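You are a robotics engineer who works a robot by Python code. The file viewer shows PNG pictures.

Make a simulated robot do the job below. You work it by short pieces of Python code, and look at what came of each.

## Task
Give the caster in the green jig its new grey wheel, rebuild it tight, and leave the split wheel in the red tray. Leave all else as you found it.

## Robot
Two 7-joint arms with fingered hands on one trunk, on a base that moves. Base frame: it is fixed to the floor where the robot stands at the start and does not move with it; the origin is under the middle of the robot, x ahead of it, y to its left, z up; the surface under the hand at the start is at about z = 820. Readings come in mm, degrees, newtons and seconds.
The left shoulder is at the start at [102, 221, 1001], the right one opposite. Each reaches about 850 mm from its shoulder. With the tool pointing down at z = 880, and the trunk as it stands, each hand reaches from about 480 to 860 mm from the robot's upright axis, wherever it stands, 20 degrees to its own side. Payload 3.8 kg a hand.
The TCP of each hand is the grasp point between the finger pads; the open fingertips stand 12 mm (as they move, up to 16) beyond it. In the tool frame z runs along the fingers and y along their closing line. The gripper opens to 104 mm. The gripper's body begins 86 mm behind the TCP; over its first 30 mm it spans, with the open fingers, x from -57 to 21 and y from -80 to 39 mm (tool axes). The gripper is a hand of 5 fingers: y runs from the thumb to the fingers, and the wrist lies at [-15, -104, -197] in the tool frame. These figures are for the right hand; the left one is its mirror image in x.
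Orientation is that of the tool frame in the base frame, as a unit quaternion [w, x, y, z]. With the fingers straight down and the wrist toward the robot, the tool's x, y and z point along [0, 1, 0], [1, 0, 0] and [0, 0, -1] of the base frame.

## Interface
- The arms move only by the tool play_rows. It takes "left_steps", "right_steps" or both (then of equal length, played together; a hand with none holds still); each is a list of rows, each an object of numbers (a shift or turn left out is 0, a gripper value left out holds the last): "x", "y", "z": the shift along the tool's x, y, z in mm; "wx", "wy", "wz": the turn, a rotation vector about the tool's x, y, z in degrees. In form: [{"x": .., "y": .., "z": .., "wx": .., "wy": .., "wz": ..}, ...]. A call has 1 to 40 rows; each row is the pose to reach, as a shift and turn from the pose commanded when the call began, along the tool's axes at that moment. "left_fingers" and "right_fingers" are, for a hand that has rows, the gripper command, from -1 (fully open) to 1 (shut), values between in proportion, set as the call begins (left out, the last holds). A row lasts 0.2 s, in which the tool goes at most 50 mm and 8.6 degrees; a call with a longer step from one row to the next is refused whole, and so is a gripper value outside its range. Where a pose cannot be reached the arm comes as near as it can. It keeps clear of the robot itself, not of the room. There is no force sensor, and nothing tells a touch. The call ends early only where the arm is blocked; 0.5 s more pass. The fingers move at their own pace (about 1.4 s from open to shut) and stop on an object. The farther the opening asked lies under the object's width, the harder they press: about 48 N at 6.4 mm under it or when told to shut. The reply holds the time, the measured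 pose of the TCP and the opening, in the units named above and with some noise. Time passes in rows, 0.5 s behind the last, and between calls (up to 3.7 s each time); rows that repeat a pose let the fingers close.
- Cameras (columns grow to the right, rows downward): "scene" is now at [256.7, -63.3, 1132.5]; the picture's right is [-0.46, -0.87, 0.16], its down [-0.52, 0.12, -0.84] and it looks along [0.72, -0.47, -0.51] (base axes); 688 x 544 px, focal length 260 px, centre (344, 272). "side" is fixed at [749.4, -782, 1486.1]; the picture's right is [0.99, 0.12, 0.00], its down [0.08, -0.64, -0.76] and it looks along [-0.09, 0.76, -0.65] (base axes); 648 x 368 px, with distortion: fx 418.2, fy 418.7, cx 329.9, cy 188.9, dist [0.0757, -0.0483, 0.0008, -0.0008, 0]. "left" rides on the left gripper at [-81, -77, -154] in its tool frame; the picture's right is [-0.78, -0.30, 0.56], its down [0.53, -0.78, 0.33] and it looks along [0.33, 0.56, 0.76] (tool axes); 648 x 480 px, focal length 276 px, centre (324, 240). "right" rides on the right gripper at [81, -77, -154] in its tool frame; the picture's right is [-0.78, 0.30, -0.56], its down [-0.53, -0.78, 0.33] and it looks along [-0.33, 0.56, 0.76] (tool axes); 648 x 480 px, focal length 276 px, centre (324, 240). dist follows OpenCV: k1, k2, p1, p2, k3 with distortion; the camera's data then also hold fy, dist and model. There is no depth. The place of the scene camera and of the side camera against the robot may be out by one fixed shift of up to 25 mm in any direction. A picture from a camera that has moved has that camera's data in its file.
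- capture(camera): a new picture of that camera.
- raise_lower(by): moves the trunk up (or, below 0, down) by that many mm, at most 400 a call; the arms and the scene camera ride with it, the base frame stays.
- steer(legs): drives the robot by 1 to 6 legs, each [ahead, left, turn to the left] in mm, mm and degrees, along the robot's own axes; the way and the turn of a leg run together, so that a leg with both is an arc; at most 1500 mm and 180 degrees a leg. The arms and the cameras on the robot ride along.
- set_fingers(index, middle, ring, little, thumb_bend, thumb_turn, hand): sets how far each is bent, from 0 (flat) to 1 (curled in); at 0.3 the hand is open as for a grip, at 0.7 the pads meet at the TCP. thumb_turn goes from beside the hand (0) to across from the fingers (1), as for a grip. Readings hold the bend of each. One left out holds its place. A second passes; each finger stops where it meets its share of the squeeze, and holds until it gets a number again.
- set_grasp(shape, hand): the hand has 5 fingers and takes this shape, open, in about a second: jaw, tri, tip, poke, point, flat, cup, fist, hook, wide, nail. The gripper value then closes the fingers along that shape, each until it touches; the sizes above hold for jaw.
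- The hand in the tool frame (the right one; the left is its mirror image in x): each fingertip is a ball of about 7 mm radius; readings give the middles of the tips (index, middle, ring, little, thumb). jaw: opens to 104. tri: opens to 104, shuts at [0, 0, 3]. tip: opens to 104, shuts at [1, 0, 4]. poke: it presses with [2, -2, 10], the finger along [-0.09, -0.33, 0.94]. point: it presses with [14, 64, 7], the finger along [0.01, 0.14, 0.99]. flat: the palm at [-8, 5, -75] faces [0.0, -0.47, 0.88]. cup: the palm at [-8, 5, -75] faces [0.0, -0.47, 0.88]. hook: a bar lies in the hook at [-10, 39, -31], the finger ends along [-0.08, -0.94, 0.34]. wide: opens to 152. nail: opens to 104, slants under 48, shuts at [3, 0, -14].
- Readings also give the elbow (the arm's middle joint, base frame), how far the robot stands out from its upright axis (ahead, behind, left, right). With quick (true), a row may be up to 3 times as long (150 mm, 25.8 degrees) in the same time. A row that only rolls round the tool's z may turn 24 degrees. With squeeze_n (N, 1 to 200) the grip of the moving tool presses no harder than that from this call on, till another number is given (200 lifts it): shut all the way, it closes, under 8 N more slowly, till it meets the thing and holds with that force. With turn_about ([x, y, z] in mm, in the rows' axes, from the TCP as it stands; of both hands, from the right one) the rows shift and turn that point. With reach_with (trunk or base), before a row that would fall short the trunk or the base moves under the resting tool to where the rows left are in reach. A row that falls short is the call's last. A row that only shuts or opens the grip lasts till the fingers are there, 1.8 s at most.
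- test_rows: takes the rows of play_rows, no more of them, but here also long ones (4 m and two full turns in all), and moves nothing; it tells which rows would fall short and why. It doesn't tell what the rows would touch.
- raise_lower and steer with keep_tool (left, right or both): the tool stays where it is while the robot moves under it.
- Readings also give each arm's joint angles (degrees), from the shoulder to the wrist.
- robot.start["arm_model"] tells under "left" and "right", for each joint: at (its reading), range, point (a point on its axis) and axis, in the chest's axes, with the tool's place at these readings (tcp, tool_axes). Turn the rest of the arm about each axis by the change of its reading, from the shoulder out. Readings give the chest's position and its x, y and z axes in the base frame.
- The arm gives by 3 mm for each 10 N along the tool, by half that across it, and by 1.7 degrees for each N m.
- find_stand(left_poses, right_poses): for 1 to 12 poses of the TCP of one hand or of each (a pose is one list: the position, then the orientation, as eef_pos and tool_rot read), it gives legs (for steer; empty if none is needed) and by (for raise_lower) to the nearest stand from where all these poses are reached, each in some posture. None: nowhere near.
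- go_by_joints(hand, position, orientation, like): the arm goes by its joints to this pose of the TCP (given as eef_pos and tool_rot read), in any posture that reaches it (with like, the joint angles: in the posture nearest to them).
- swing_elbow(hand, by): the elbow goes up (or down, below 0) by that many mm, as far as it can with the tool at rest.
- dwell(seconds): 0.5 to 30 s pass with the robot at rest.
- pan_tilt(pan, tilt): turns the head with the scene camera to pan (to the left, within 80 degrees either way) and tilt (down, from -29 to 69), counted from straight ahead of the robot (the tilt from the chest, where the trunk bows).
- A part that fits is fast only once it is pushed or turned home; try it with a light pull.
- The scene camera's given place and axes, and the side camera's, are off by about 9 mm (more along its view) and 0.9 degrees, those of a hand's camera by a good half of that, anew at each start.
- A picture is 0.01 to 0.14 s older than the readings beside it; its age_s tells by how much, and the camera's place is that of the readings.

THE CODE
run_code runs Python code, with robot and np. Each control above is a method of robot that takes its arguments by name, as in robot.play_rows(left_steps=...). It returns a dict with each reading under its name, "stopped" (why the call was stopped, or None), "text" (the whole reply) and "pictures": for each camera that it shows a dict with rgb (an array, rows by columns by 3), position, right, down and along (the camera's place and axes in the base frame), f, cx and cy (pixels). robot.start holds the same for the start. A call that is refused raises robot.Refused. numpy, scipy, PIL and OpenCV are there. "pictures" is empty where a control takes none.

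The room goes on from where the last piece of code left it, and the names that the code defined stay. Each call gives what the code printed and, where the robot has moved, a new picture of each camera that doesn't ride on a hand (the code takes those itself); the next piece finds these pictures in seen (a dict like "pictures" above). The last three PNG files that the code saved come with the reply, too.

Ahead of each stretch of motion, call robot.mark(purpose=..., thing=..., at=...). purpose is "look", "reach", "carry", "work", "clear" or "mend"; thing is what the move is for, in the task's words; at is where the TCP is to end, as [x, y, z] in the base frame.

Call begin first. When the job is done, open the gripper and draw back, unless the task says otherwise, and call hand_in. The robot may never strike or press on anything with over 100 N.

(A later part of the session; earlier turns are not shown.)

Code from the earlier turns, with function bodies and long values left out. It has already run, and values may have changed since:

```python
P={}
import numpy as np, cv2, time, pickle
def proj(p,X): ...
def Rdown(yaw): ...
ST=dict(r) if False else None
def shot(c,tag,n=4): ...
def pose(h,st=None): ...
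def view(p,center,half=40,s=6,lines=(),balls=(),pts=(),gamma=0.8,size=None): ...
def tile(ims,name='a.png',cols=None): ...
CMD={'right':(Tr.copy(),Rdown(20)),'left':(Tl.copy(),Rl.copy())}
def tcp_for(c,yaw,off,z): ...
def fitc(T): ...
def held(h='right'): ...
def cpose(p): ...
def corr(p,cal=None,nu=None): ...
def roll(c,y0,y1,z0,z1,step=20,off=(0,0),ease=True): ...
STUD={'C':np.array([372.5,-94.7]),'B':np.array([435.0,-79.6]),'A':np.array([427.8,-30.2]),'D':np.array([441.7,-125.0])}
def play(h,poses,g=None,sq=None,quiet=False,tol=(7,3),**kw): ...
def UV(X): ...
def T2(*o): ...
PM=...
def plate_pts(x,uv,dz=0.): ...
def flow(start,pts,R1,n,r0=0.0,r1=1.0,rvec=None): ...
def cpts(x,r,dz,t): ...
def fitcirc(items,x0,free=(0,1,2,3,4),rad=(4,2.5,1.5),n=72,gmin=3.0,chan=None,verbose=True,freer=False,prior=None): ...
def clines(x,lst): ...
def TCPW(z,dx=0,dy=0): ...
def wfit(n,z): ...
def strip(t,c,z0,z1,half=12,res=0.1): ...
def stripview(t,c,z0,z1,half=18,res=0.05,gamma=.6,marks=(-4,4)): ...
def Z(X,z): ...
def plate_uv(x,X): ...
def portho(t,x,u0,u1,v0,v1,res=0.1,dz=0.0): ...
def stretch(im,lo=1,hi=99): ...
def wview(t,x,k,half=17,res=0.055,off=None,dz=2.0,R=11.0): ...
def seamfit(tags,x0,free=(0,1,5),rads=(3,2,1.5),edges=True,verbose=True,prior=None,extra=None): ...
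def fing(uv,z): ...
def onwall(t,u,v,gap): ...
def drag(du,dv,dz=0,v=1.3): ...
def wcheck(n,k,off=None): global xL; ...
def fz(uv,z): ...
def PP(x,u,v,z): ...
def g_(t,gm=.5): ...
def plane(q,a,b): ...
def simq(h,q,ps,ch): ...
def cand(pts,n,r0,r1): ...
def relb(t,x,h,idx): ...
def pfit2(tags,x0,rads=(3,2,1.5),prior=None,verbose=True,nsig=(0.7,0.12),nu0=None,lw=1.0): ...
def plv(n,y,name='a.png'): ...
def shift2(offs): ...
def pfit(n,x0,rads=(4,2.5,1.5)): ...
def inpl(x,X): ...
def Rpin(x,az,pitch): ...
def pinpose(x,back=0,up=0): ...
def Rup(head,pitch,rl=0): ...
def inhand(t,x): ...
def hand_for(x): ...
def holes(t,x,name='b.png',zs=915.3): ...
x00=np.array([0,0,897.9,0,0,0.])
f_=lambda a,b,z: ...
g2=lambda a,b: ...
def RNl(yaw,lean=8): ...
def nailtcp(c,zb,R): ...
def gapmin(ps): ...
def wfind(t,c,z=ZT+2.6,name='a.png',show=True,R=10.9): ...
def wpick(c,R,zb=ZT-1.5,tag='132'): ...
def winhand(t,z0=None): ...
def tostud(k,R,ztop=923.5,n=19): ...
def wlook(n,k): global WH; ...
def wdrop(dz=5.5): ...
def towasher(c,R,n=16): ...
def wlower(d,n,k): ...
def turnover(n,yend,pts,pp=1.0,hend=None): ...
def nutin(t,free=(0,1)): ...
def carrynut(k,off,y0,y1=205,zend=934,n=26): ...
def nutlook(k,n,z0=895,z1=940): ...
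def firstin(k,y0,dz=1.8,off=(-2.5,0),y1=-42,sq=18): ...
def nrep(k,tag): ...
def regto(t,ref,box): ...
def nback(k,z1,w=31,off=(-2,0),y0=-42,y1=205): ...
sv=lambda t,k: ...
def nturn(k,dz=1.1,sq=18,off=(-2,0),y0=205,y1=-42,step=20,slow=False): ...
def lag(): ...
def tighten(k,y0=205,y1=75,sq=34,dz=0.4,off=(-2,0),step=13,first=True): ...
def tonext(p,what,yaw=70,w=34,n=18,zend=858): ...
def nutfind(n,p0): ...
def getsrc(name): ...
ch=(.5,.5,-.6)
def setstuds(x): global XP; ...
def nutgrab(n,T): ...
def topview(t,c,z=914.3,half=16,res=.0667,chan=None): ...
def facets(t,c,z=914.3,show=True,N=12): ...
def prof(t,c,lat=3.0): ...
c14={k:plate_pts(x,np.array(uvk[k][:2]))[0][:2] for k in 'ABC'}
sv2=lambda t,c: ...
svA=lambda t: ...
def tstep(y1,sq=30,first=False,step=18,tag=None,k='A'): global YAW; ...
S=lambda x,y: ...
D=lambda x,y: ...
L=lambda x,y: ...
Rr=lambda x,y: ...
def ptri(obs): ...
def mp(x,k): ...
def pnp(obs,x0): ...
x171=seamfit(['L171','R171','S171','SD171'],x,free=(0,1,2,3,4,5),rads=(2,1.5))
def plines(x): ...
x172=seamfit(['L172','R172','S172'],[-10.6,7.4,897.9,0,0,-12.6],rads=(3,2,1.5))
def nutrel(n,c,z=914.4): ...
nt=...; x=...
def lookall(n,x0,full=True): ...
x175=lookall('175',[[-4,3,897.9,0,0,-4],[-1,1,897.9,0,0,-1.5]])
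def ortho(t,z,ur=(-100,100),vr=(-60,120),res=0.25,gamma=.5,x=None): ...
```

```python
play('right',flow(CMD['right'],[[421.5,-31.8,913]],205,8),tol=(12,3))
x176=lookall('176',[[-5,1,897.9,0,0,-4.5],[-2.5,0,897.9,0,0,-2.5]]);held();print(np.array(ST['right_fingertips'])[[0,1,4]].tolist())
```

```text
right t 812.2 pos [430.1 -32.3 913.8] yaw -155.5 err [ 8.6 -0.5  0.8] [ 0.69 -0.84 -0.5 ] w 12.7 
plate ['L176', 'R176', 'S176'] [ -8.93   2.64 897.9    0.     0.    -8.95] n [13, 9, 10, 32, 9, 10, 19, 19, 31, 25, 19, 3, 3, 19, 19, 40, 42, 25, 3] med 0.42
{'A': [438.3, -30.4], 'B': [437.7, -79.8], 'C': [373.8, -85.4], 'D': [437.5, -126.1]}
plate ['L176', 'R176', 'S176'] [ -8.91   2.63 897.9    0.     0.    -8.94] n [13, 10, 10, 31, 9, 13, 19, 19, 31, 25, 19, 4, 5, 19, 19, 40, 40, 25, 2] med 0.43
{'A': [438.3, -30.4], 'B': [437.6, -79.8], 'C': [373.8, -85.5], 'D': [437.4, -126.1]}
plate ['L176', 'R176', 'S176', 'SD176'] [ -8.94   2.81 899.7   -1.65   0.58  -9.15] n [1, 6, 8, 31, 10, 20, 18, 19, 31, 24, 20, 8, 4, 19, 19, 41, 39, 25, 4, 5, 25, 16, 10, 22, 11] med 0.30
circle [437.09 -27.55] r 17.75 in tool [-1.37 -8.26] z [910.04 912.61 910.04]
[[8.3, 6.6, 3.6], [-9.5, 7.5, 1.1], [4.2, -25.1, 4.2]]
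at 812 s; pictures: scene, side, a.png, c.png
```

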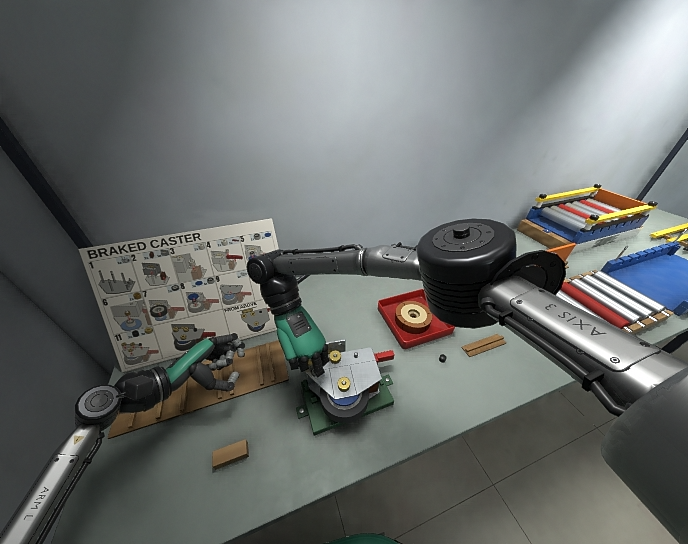

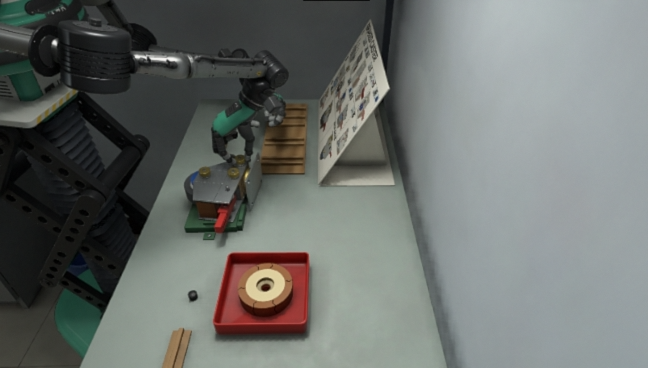

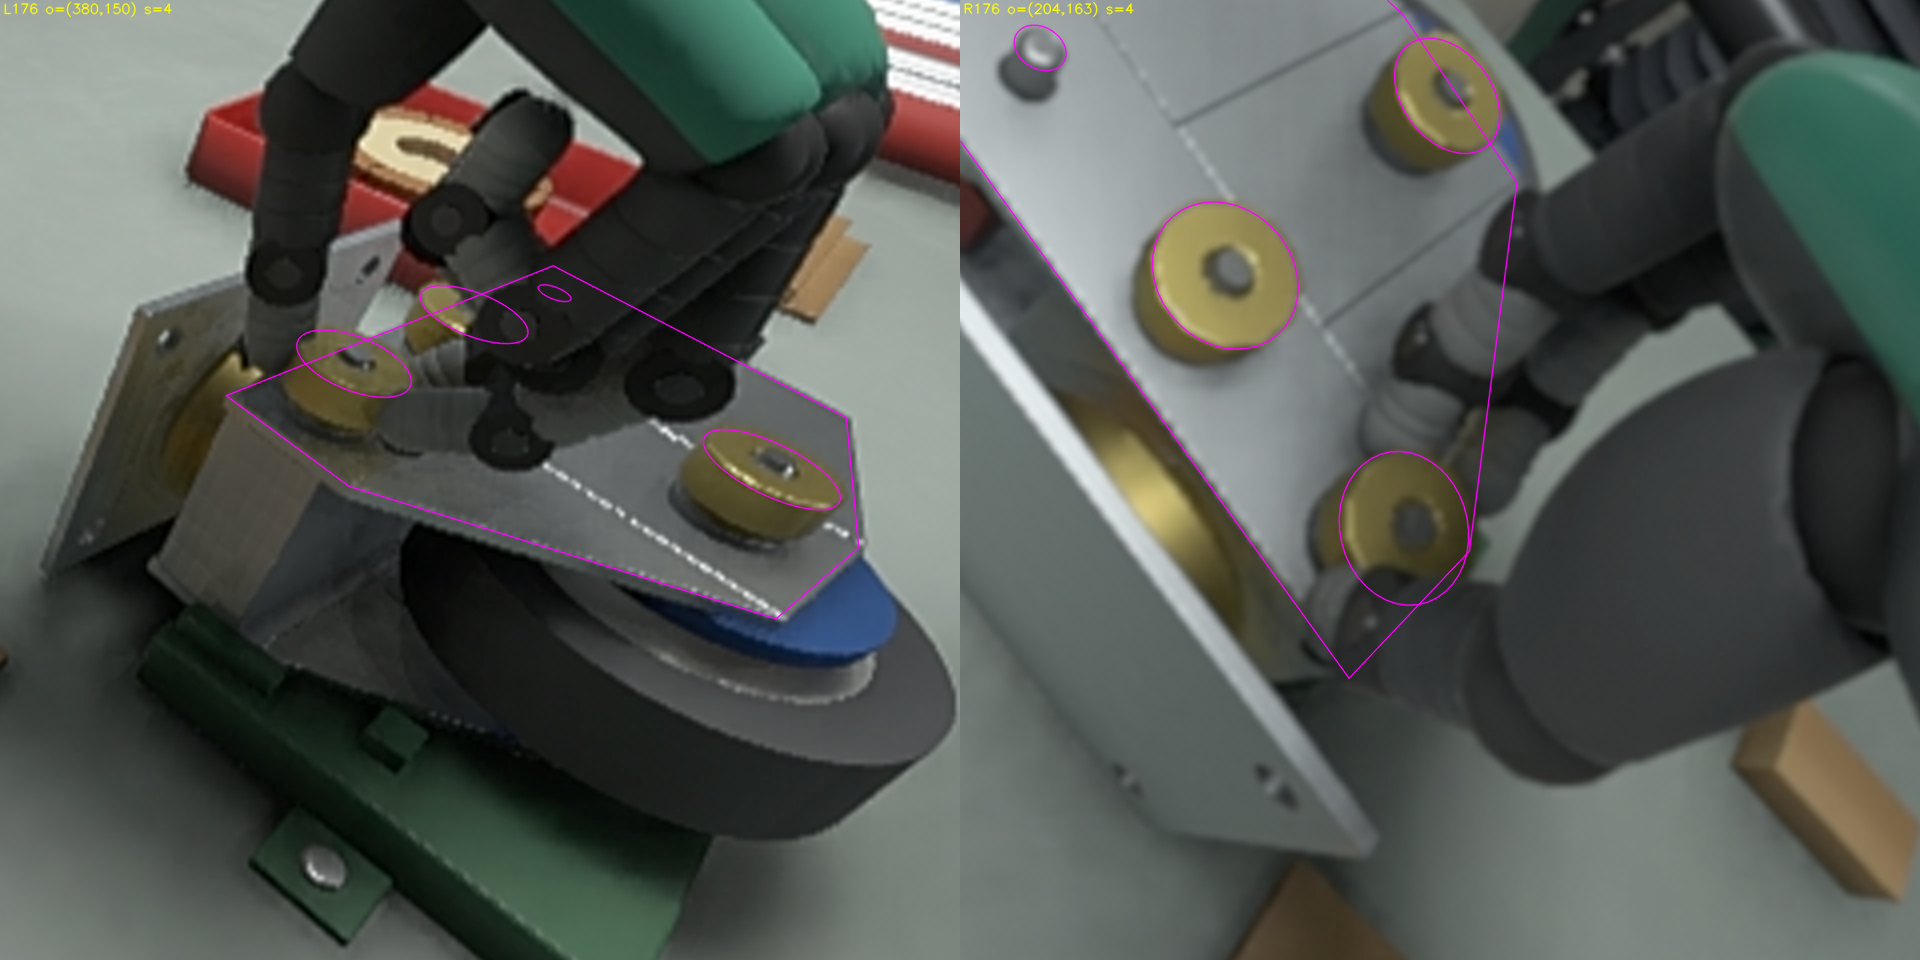

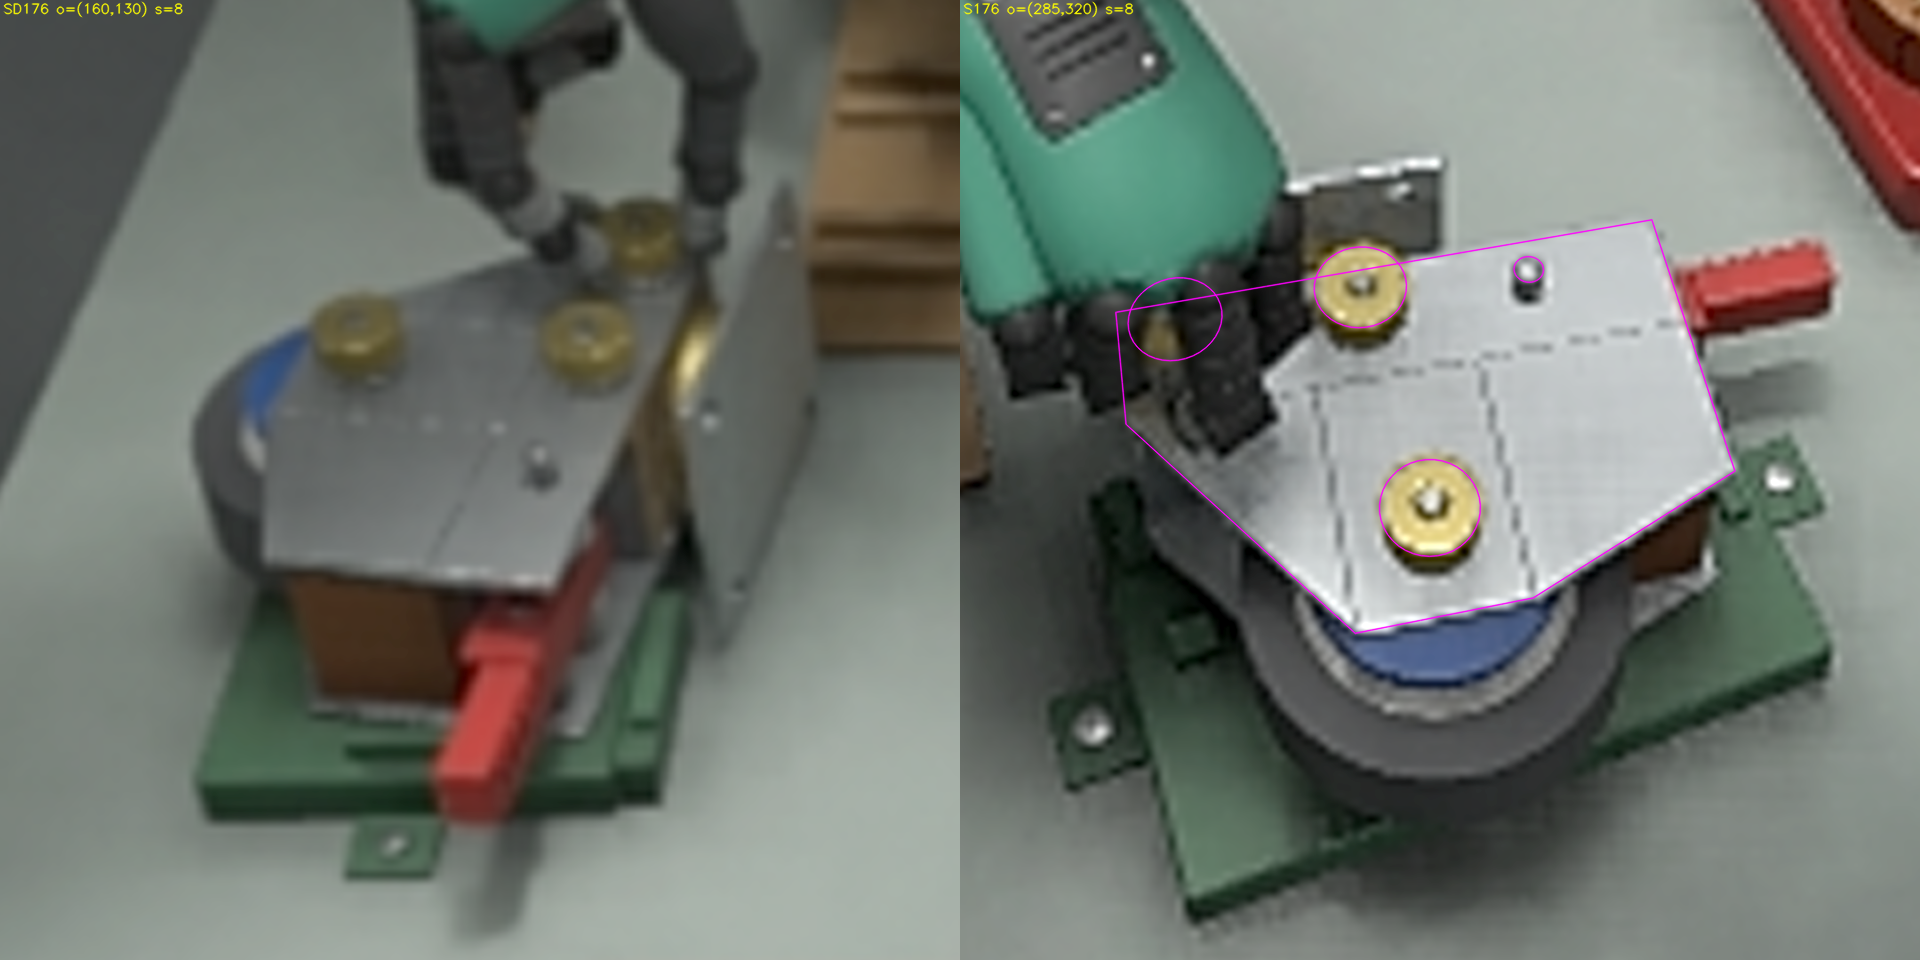

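```python
play('right',flow(CMD['right'],[[438.3,-30.4,913]],205,7),sq=22)
nt,x=nutrel('177',(438,-30.3));held();print(np.array(ST['right_fingertips'])[[0,1,4]].tolist())
shot('left','L177',6);shot('scene','S177',6)
x177=seamfit(['L177','R177','S177'],x176,rads=(3,2,1.5));print({k:mp(x177,k)[:2].round(1).tolist() for k in 'ABCD'})
im=facets('R177',x[:2],z=914.6)
tile([view(P['R177'],(324,283),60,8,gamma=.6),view(P['L177'],[*x[:2],908],40,12,gamma=.6)],'a.png')
```

```text
right t 814.1 pos [437.4 -30.  912.2] yaw -155.1 err [-0.9  0.4 -0.8] [ 0.47  0.11 -0.09] w 13.3 
circ [438.08 -31.19 914.4    0.     0.     0.  ] n [46, 42] med res 0.44
nut in tool [ 3.42 -0.85 -0.11] cam tcp [435.88 -28.45 914.32]
circle [439.47 -30.07] r 16.07 in tool [ 0.96 -1.84] z [907.89 910.46 909.01]
[[10.5, 11.1, 4.2], [-9.1, 10.7, 1.8], [2.9, -17.8, 3.2]]
plate ['L177', 'R177', 'S177'] [ -8.5    3.19 897.9    0.     0.    -8.65] n [16, 11, 13, 24, 12, 6, 15, 19, 34, 25, 20, 7, 8, 1, 18, 19, 36, 40, 25, 6] med 0.30
{'A': [438.7, -30.4], 'B': [438.2, -79.8], 'C': [374.4, -85.8], 'D': [438.3, -126.2]}
R177 c [438.3 -31.2] n 117 r 11.87 amp 0.094 corner at 13.8
at 814 s; pictures: scene, side, a.png
```

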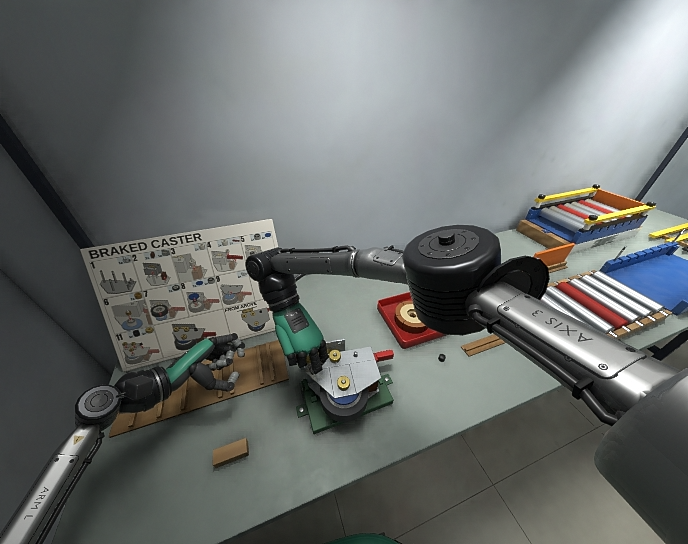

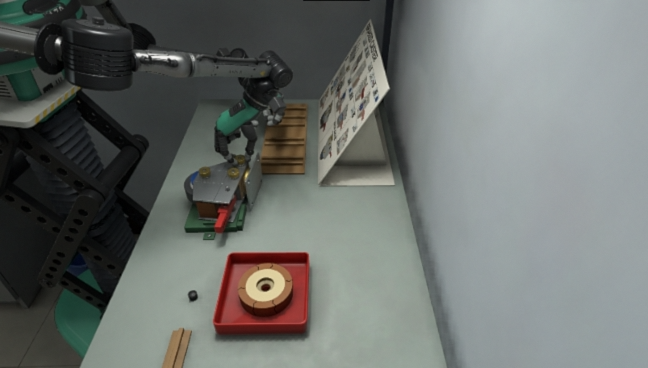

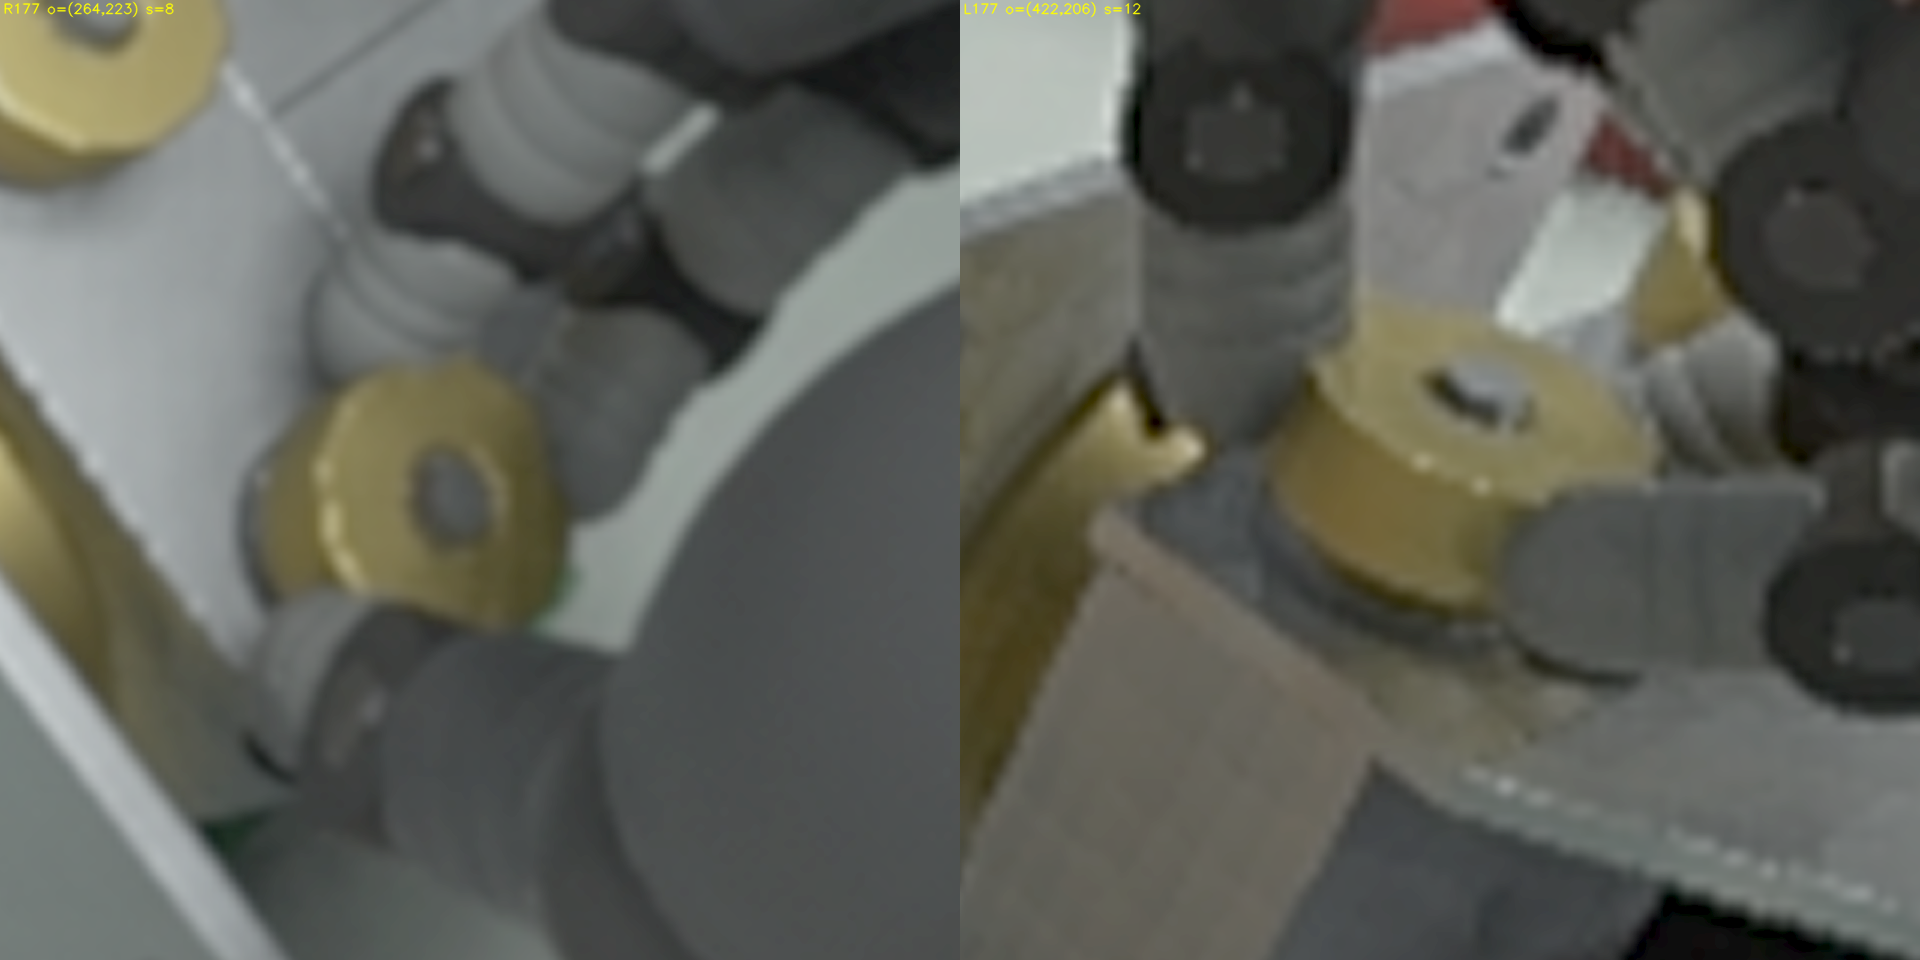

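```python
STUD['A']=np.array([438.7,-30.6]);OFF=(0.5,0);YAW=205
robot.mark(purpose='work',thing='brass nut on the left stud: screw it tight',at=[438.7,-30.6,912.3])
def tstep(y1,sq=22,step=15,tag=None,k='A',first=False):
    global YAW
    z=CMD['right'][0][2];c=STUD[k]
    ps=roll(c,YAW,y1,z,z-abs(y1-YAW)/360*1.1,step,off=OFF)
    d0=CMD['right'][0]-tcp_for(c,YAW,OFF,z);ps=[(X+d0*max(0,1-(i+1)/3),R) for i,(X,R) in enumerate(ps)]
    if first: ps=[CMD['right']]*3+ps
    play('right',ps,g=1,sq=sq,quiet=True,tol=(12,3));YAW=y1
    f=np.array(ST['right_fingertips'])[[0,1,4]];nt,x=nutrel(tag,c);p=P['R'+tag];e=(pose('right')[0]+cpose(p)[0])/2-CMD['right'][0]
    print(y1,'lag',lag(),'err',e,f.tolist(),fitc(f));im=facets('R'+tag,x[:2],z=914.4);pl=shot('left','L'+tag,5)
    tile([view(p,(324,283),60,4,gamma=.6),im,view(pl,(500,270),120,2)],'a.png')
    return f,e,im
tstep(125,tag='178')
```

```text
circ [437.51 -28.32 914.4    0.     0.     0.  ] n [44, 15] med res 0.37
nut in tool [ 1.33  1.13 -1.2 ] cam tcp [439.25 -28.47 913.2 ]
125 lag [ 0.47  0.03 -0.09] err [-0.68  1.98  0.25] [[13.6, 8.7, 3.5], [-9.7, 10.3, 2.6], [2.9, -17.8, 3.2]] (array([ 1.18, -1.7 ]), np.float64(16.195663972872048))
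R178 c [438.4 -29.5] n 56 r 12.25 amp 0.077 corner at 7.2
at 816 s; pictures: scene, side, a.png
```

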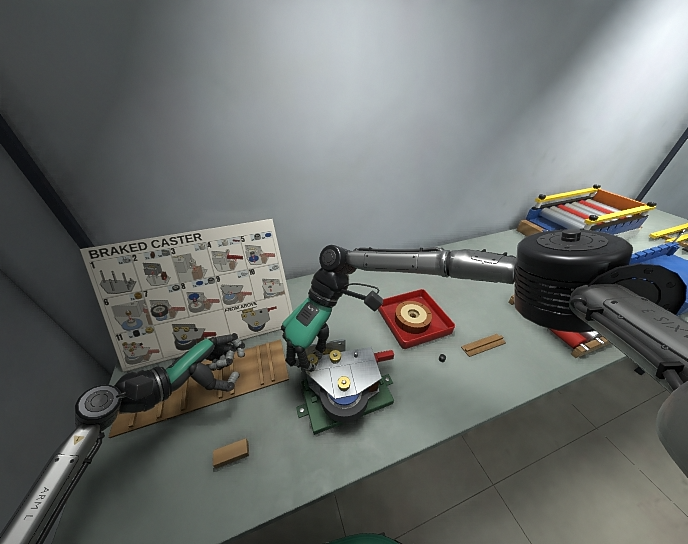

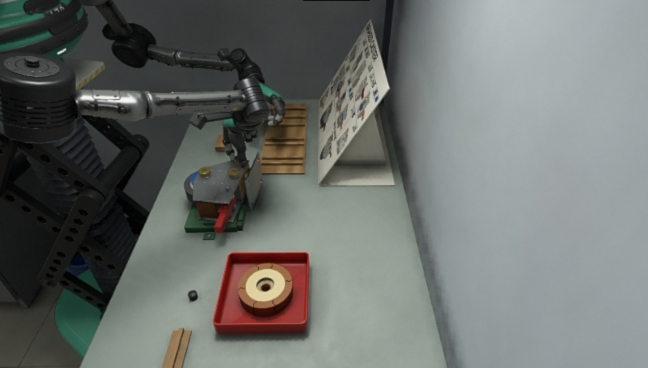

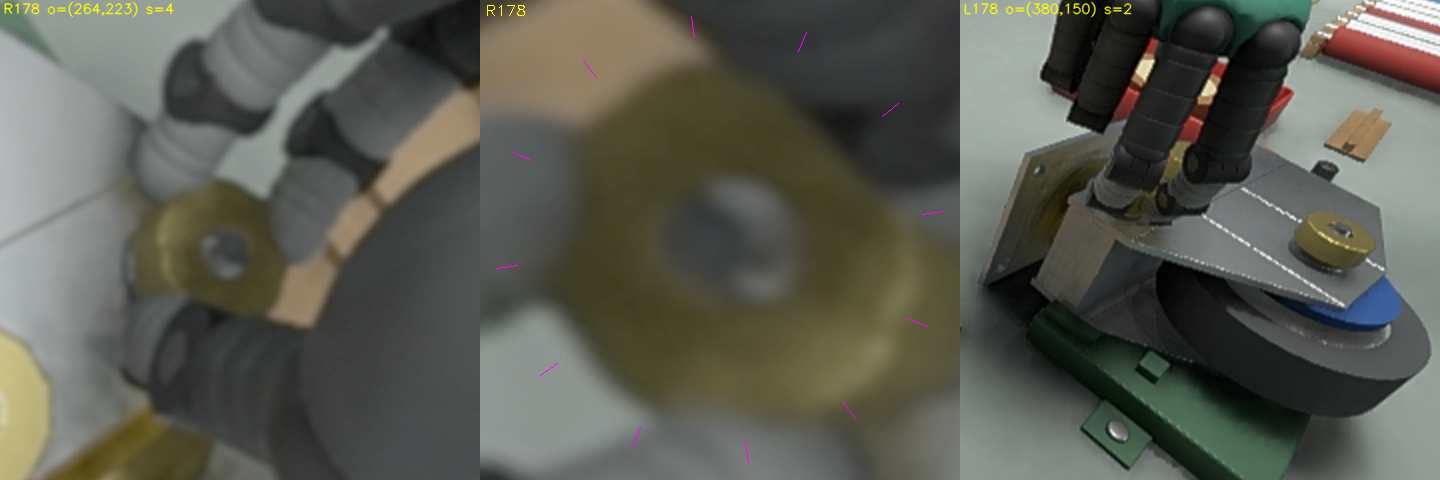

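```python
OFF=(0,0);_=tstep(80,tag='179')
```

```text
circ [439.34 -30.08 914.4    0.     0.     0.  ] n [52, 15] med res 0.31
nut in tool [ 2.33 -1.77 -2.9 ] cam tcp [441.96 -28.74 911.52]
80 lag [ 0.44 -0.27 -0.21] err [ 2.63  2.08 -0.76] [[6.8, 13.2, 4.5], [-9.0, 9.1, 2.3], [7.2, -17.9, 3.3]] (array([ 2.42, -2.41]), np.float64(16.212233685147886))
R179 c [439.3 -30.1] n 32 r 11.47 amp 0.132 corner at 17.8
at 817 s; pictures: scene, side, a.png
```

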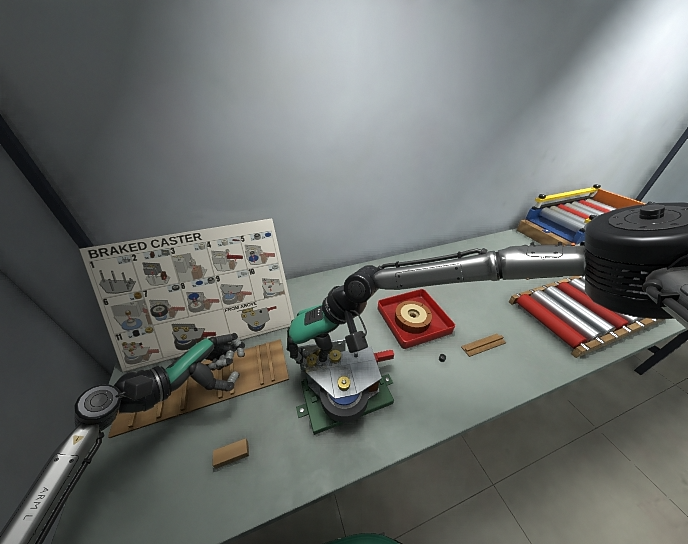

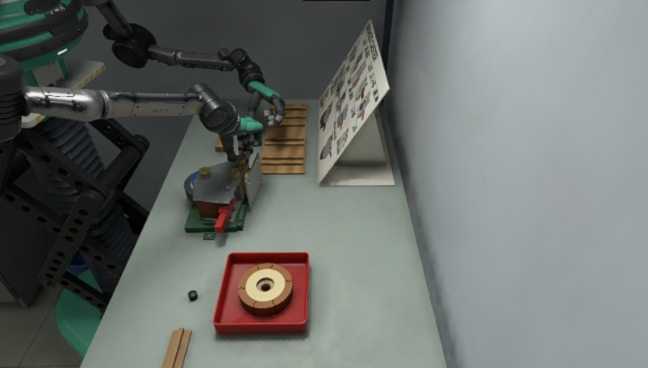

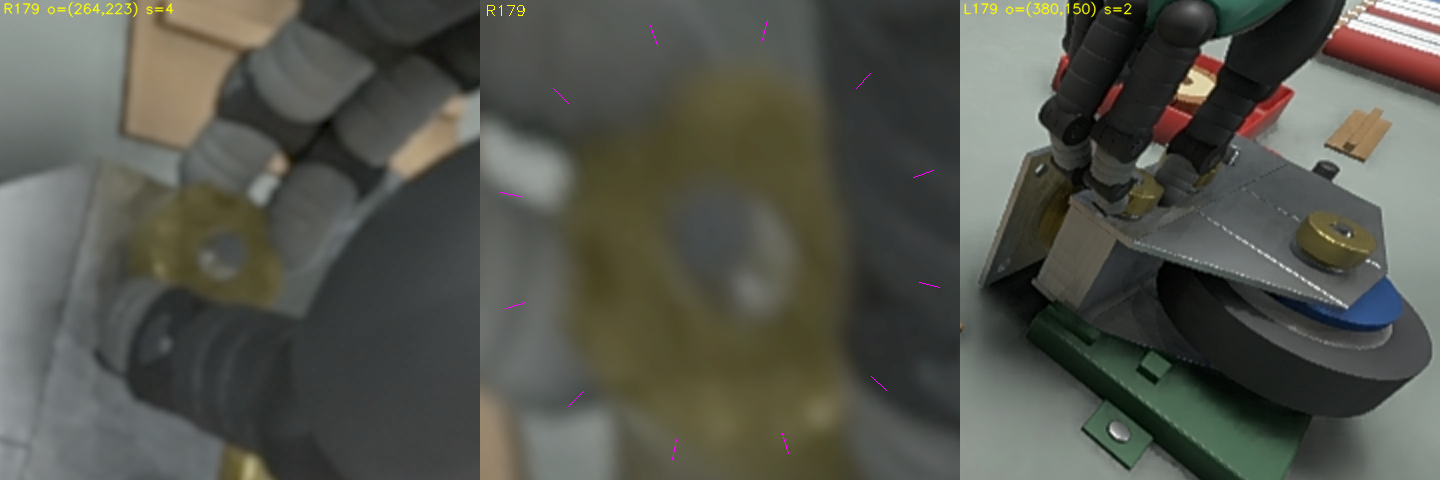

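```python
STUD['A']=np.array([437.6,-31.5]);_=tstep(40,tag='180',step=12)
```

```text
circ [440.14 -29.22 914.4    0.     0.     0.  ] n [53, 23] med res 0.29
nut in tool [-0.63 -0.85 -2.16] cam tcp [440.39 -28.17 912.26]
40 lag [ 0.78 -0.24  0.05] err [ 2.05  3.57 -0.02] [[6.1, 11.4, 3.4], [-8.0, 13.4, 1.4], [4.1, -18.0, 3.3]] (array([-3.1 , -2.74]), np.float64(16.87026091349844))
R180 c [440.1 -29.2] n 71 r 11.53 amp 0.307 corner at 14.2
at 819 s; pictures: scene, side, a.png
```

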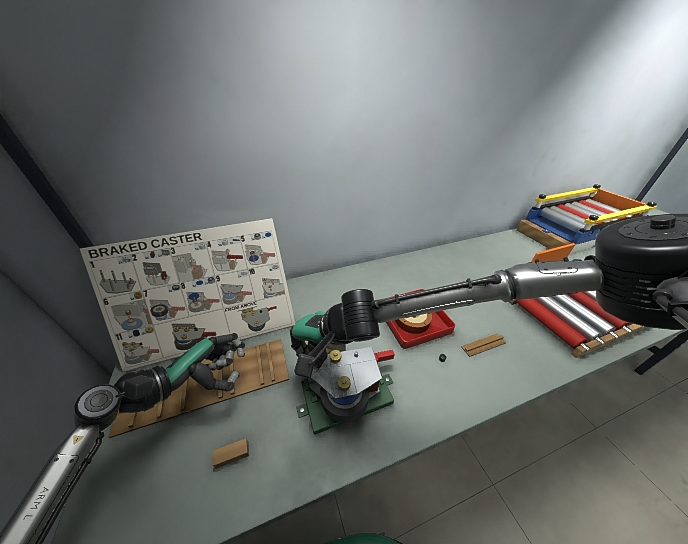

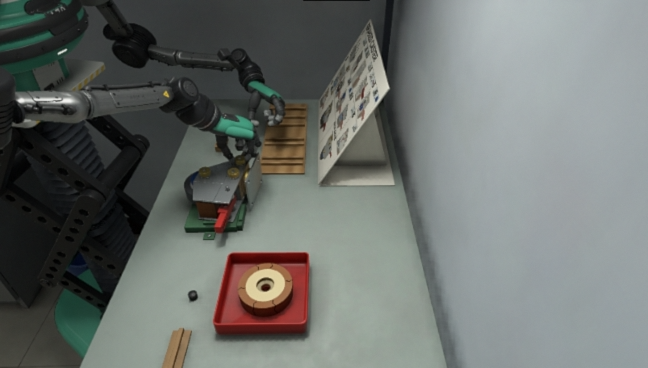

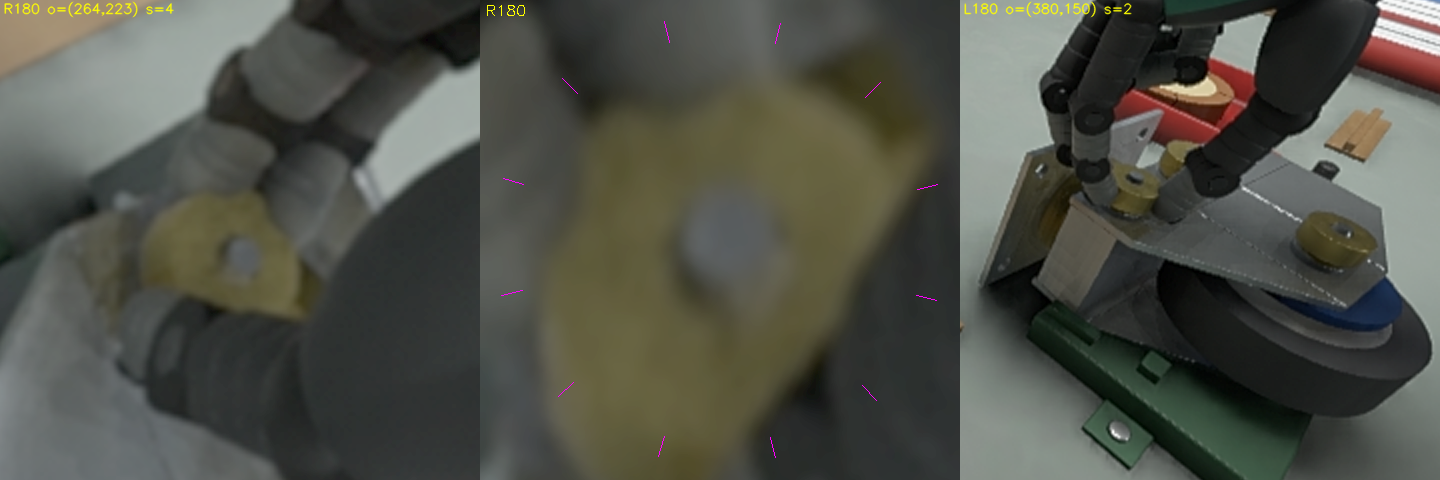

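```python
STUD['A']=np.array([438.6,-31.2]);OFF=(0.8,0);_=tstep(5,tag='181',step=12)
```

```text
circ [437.88 -30.84 914.4    0.     0.     0.  ] n [51, 24] med res 0.44
nut in tool [ 1.02 -2.08 -2.38] cam tcp [440.06 -31.67 912.03]
5 lag [ 0.35 -0.47 -0.38] err [ 1.66  0.51 -0.38] [[6.1, 11.4, 3.4], [-5.9, 10.9, 1.9], [6.8, -18.9, 2.6]] (array([ 0.73, -3.88]), np.float64(16.199467128391767))
R181 c [437.7 -30.7] n 57 r 13.60 amp 0.198 corner at 27.7
at 820 s; pictures: scene, side, a.png
```

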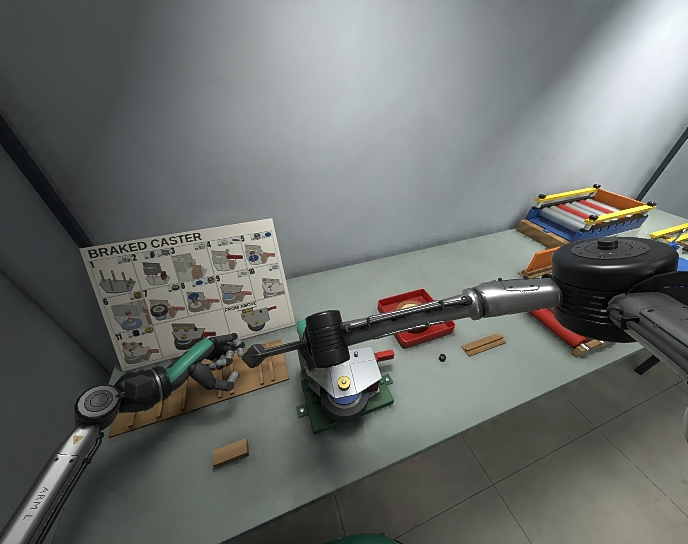

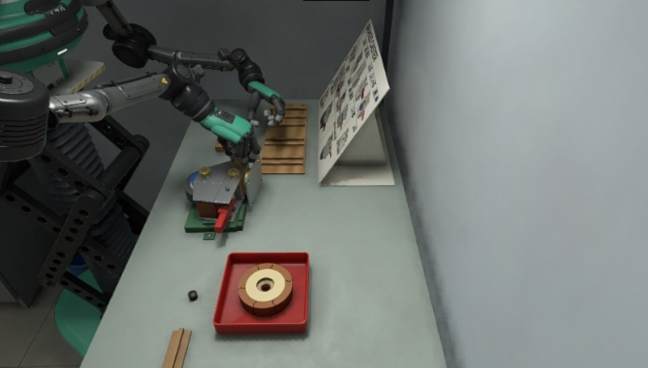

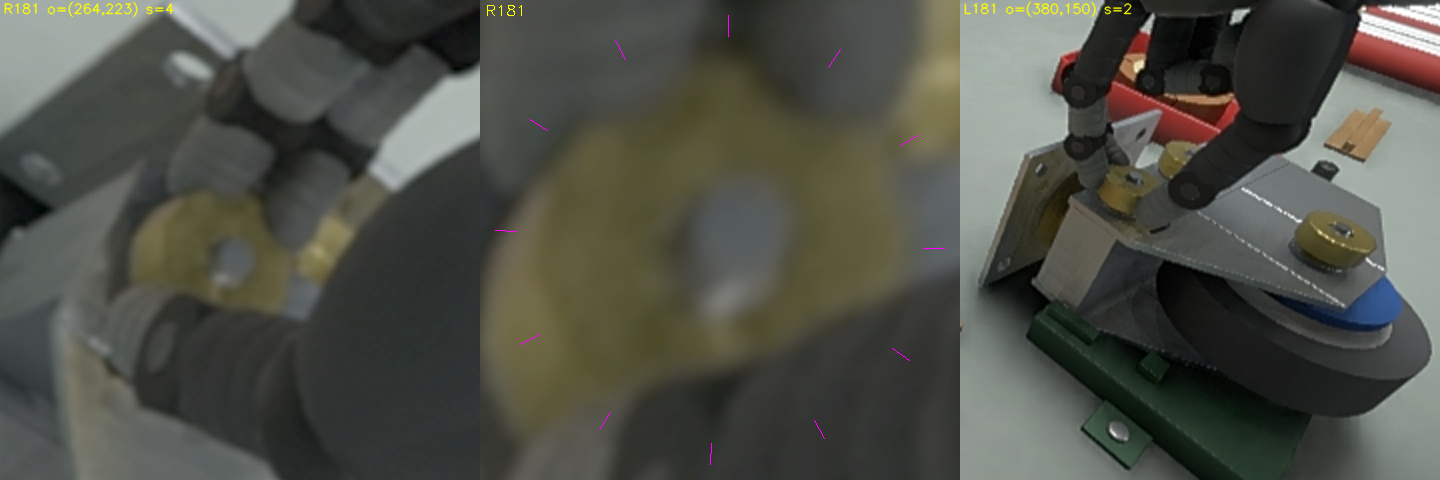

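```python
STUD['A']=np.array([438.6,-30.8])
nback('A',912.8,w=31,off=(0,0),y0=5,y1=195)
nt,x=nutrel('182',STUD['A']);shot('left','L182',8);shot('scene','S182',5)
x182=seamfit(['L182','R182','S182'],x177,rads=(3,2,1.5));print({k:mp(x182,k)[:2].round(1).tolist() for k in 'ABCD'})
xl=seamfit(['L182'],x182,rads=(2,1.5))
ims=[facets('R182',mp(x182,k)[:2],z=914.5) for k in 'ABC']
sv3=lambda t,c:stripview(t,c,890,922,marks=(-12.4,0,12.4),half=16,res=.0667)
xl2=seamfit(['L172'],x172,rads=(2,1.5))
tile([sv3('L172',mp(xl2,'A')[:2]),sv3('L182',mp(xl,'A')[:2]),sv3('L14',c14['A'])]+ims,'a.png',cols=3)
```

```text
circ [439.07 -30.29 914.4    0.     0.     0.  ] n [28, 39] med res 0.36
nut in tool [ 1.42 -0.58 -1.92] cam tcp [438.14 -29.06 912.49]
plate ['L182', 'R182', 'S182'] [ -8.8    3.36 897.9    0.     0.    -8.72] n [13, 9, 14, 20, 8, 3, 19, 19, 30, 25, 20, 6, 19, 5, 19, 19, 43, 43, 25, 11] med 0.32
{'A': [438.9, -30.2], 'B': [438.4, -79.6], 'C': [374.5, -85.5], 'D': [438.3, -125.9]}
plate ['L182'] [ -9.99   3.81 897.9    0.     0.   -10.85] n [11, 8, 18, 19, 10, 17] med 0.54
R182 c [439.  -30.1] n 79 r 13.87 amp 0.131 corner at 4.9
R182 c [438.8 -80.2] n 180 r 12.04 amp 0.108 corner at 17.6
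R182 c [374.8 -86. ] n 179 r 12.16 amp 0.150 corner at 7.0
plate ['L172'] [ -9.57   8.68 897.9    0.     0.   -13.96] n [12, 14, 22, 33, 23, 2] med 0.49
at 824 s; pictures: scene, side, a.png
```

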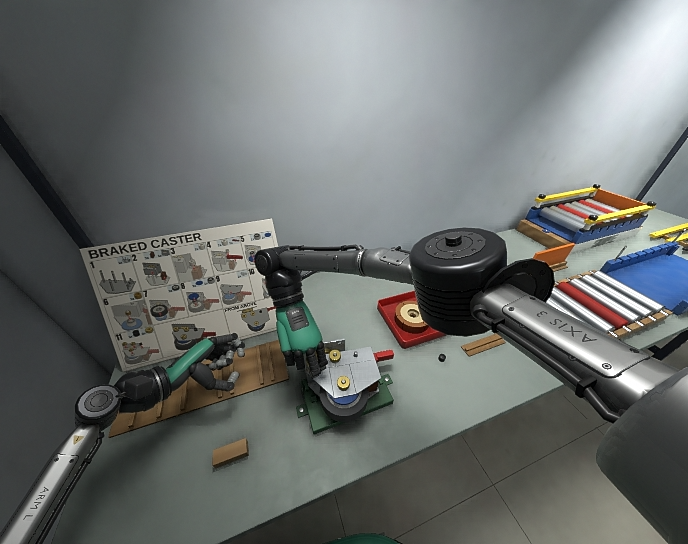

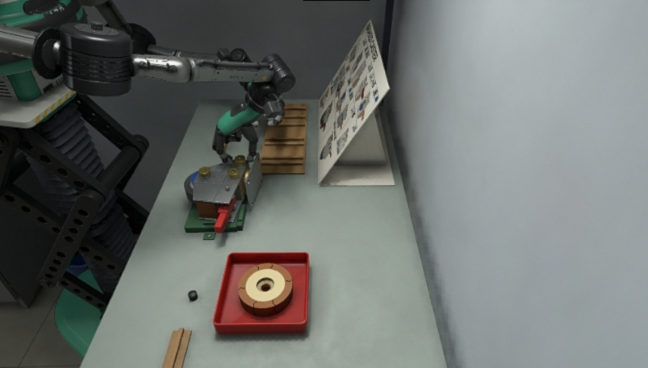

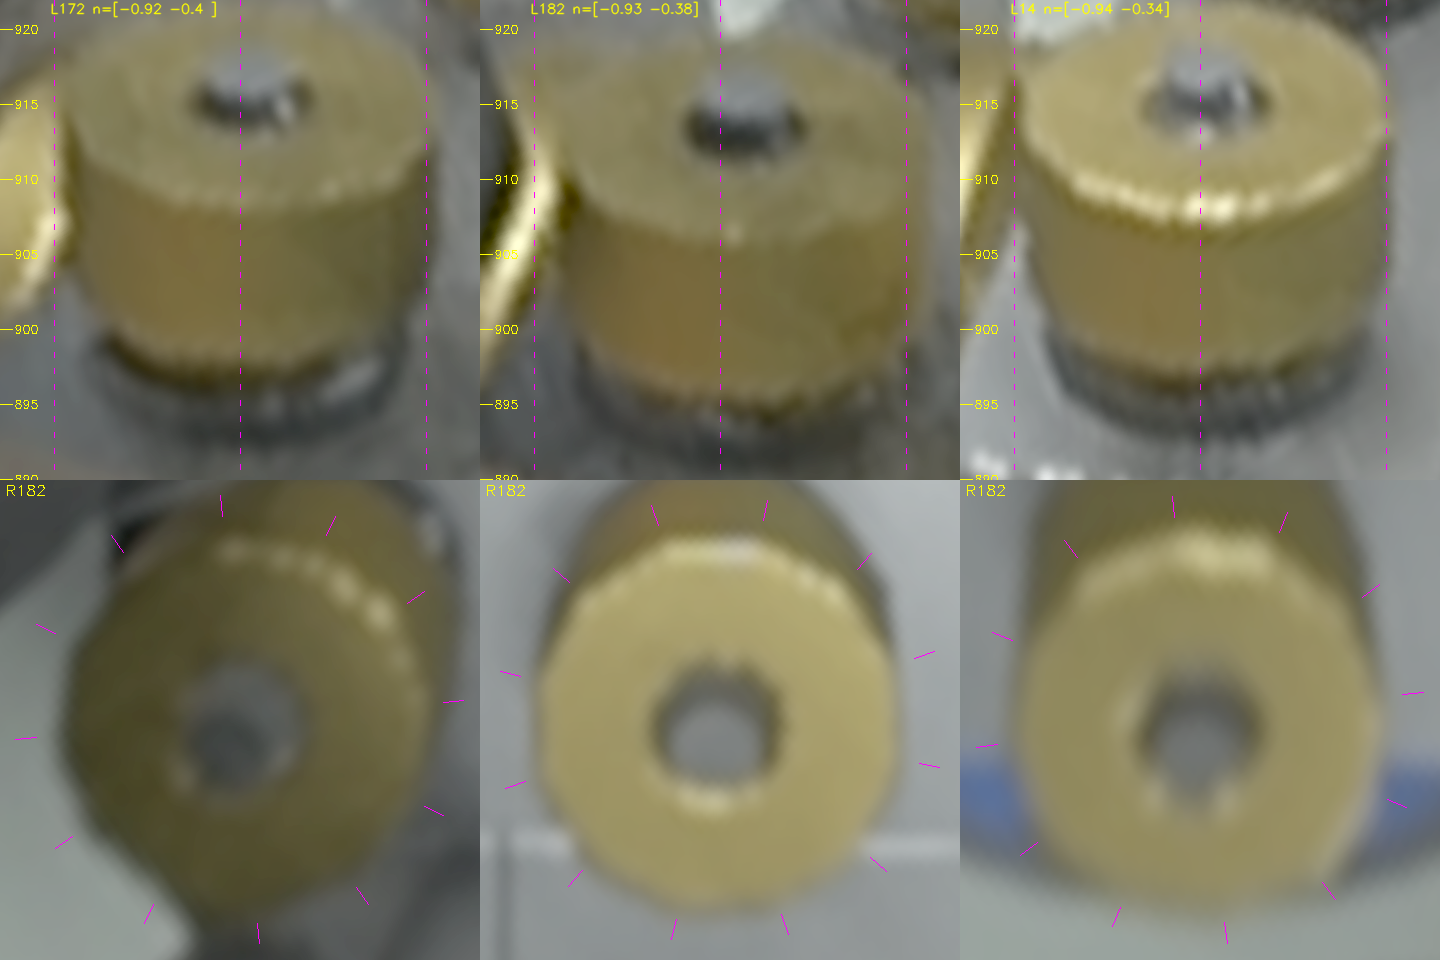

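```python
STUD['A']=np.array([439.0,-31.2]);OFF=(0,0);YAW=195
CM=CMD['right'];play('right',[(tcp_for(STUD['A'],195,OFF,912.8),Rdown(195))]*3,g=1,sq=24,quiet=True)
nt,x=nutrel('183a',STUD['A']);print(np.array(ST['right_fingertips'])[[0,1,4]].tolist())
if abs(nt[0])<2.6:_=tstep(150,tag='183',step=12,sq=24)
```

```text
circ [439.28 -30.6  914.4    0.     0.     0.  ] n [35, 48] med res 0.49
nut in tool [ 2.1  -0.02 -1.91] cam tcp [438.72 -28.57 912.5 ]
[[9.9, 14.5, 3.3], [-10.6, 13.4, 3.2], [-1.4, -16.1, 3.5]]
circ [439.19 -31.85 914.4    0.     0.     0.  ] n [16, 37] med res 0.51
nut in tool [ 1.66 -0.6  -2.44] cam tcp [439.51 -30.11 911.96]
150 lag [ 0.06 -0.1   0.16] err [ 0.7   1.3  -0.63] [[10.3, 15.4, 3.1], [-10.6, 13.4, 3.2], [-1.7, -15.9, 2.7]] (array([1.14, 0.96]), np.float64(17.09988600397816))
R183 c [439.4 -31.5] n 79 r 12.22 amp 0.110 corner at 23.4
at 827 s; pictures: scene, side, a.png
```

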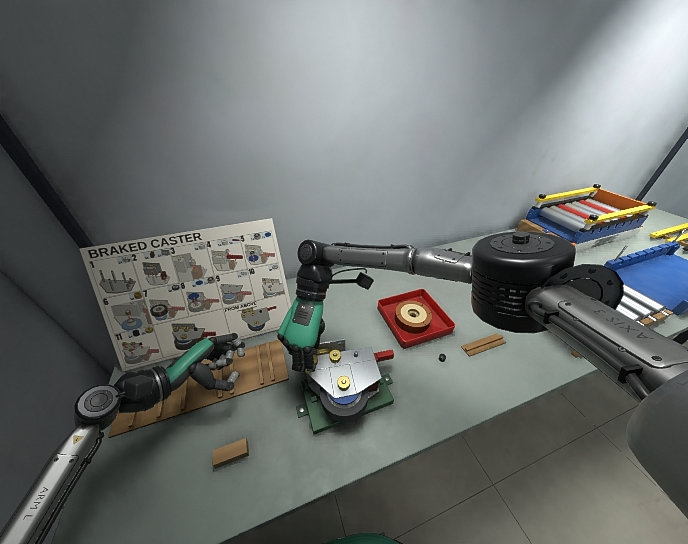

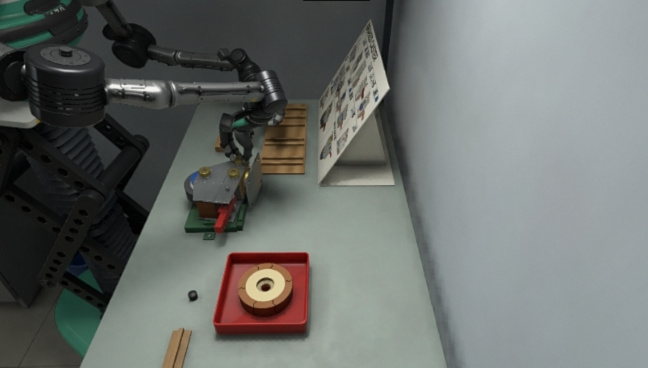

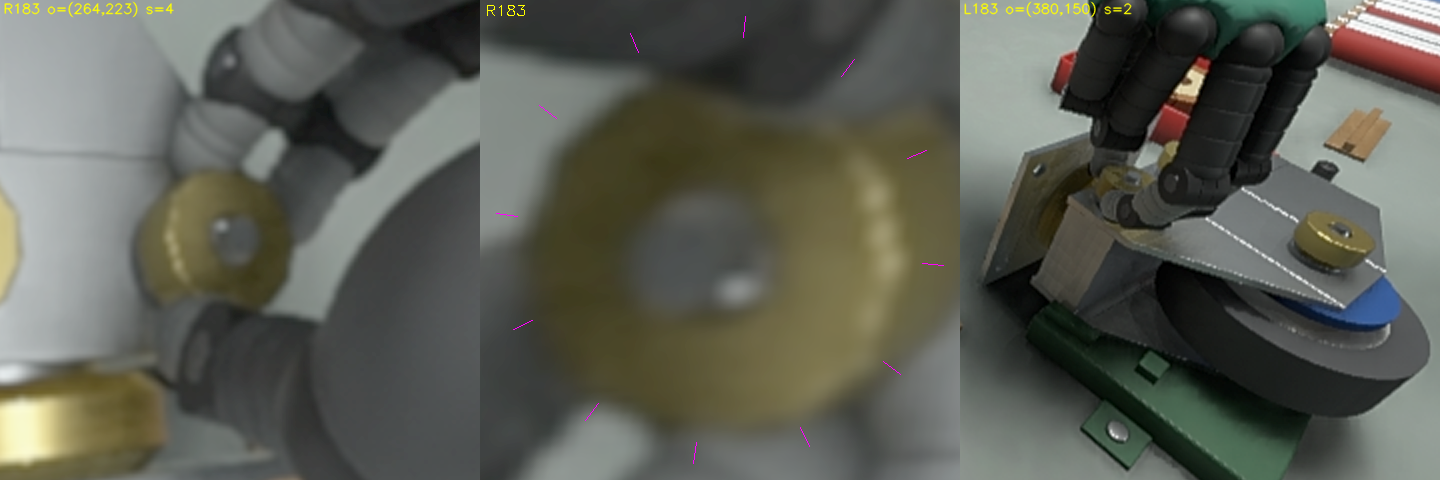

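```python
OFF=(-0.5,0);_=tstep(115,tag='184',step=12,sq=24)
```

```text
circ [437.25 -30.13 914.4    0.     0.     0.  ] n [36, 16] med res 0.40
nut in tool [ 0.69  1.27 -2.73] cam tcp [438.43 -30.97 911.67]
115 lag [ 0.41 -0.26  0.18] err [ 0.22  0.62 -1.82] [[8.8, 14.8, 3.0], [-8.6, 14.4, 4.1], [-4.1, -14.2, 1.9]] (array([0.41, 1.16]), np.float64(16.011433064431667))
R184 c [437.2 -30.3] n 61 r 14.68 amp 0.123 corner at 9.0
at 829 s; pictures: scene, side, a.png
```

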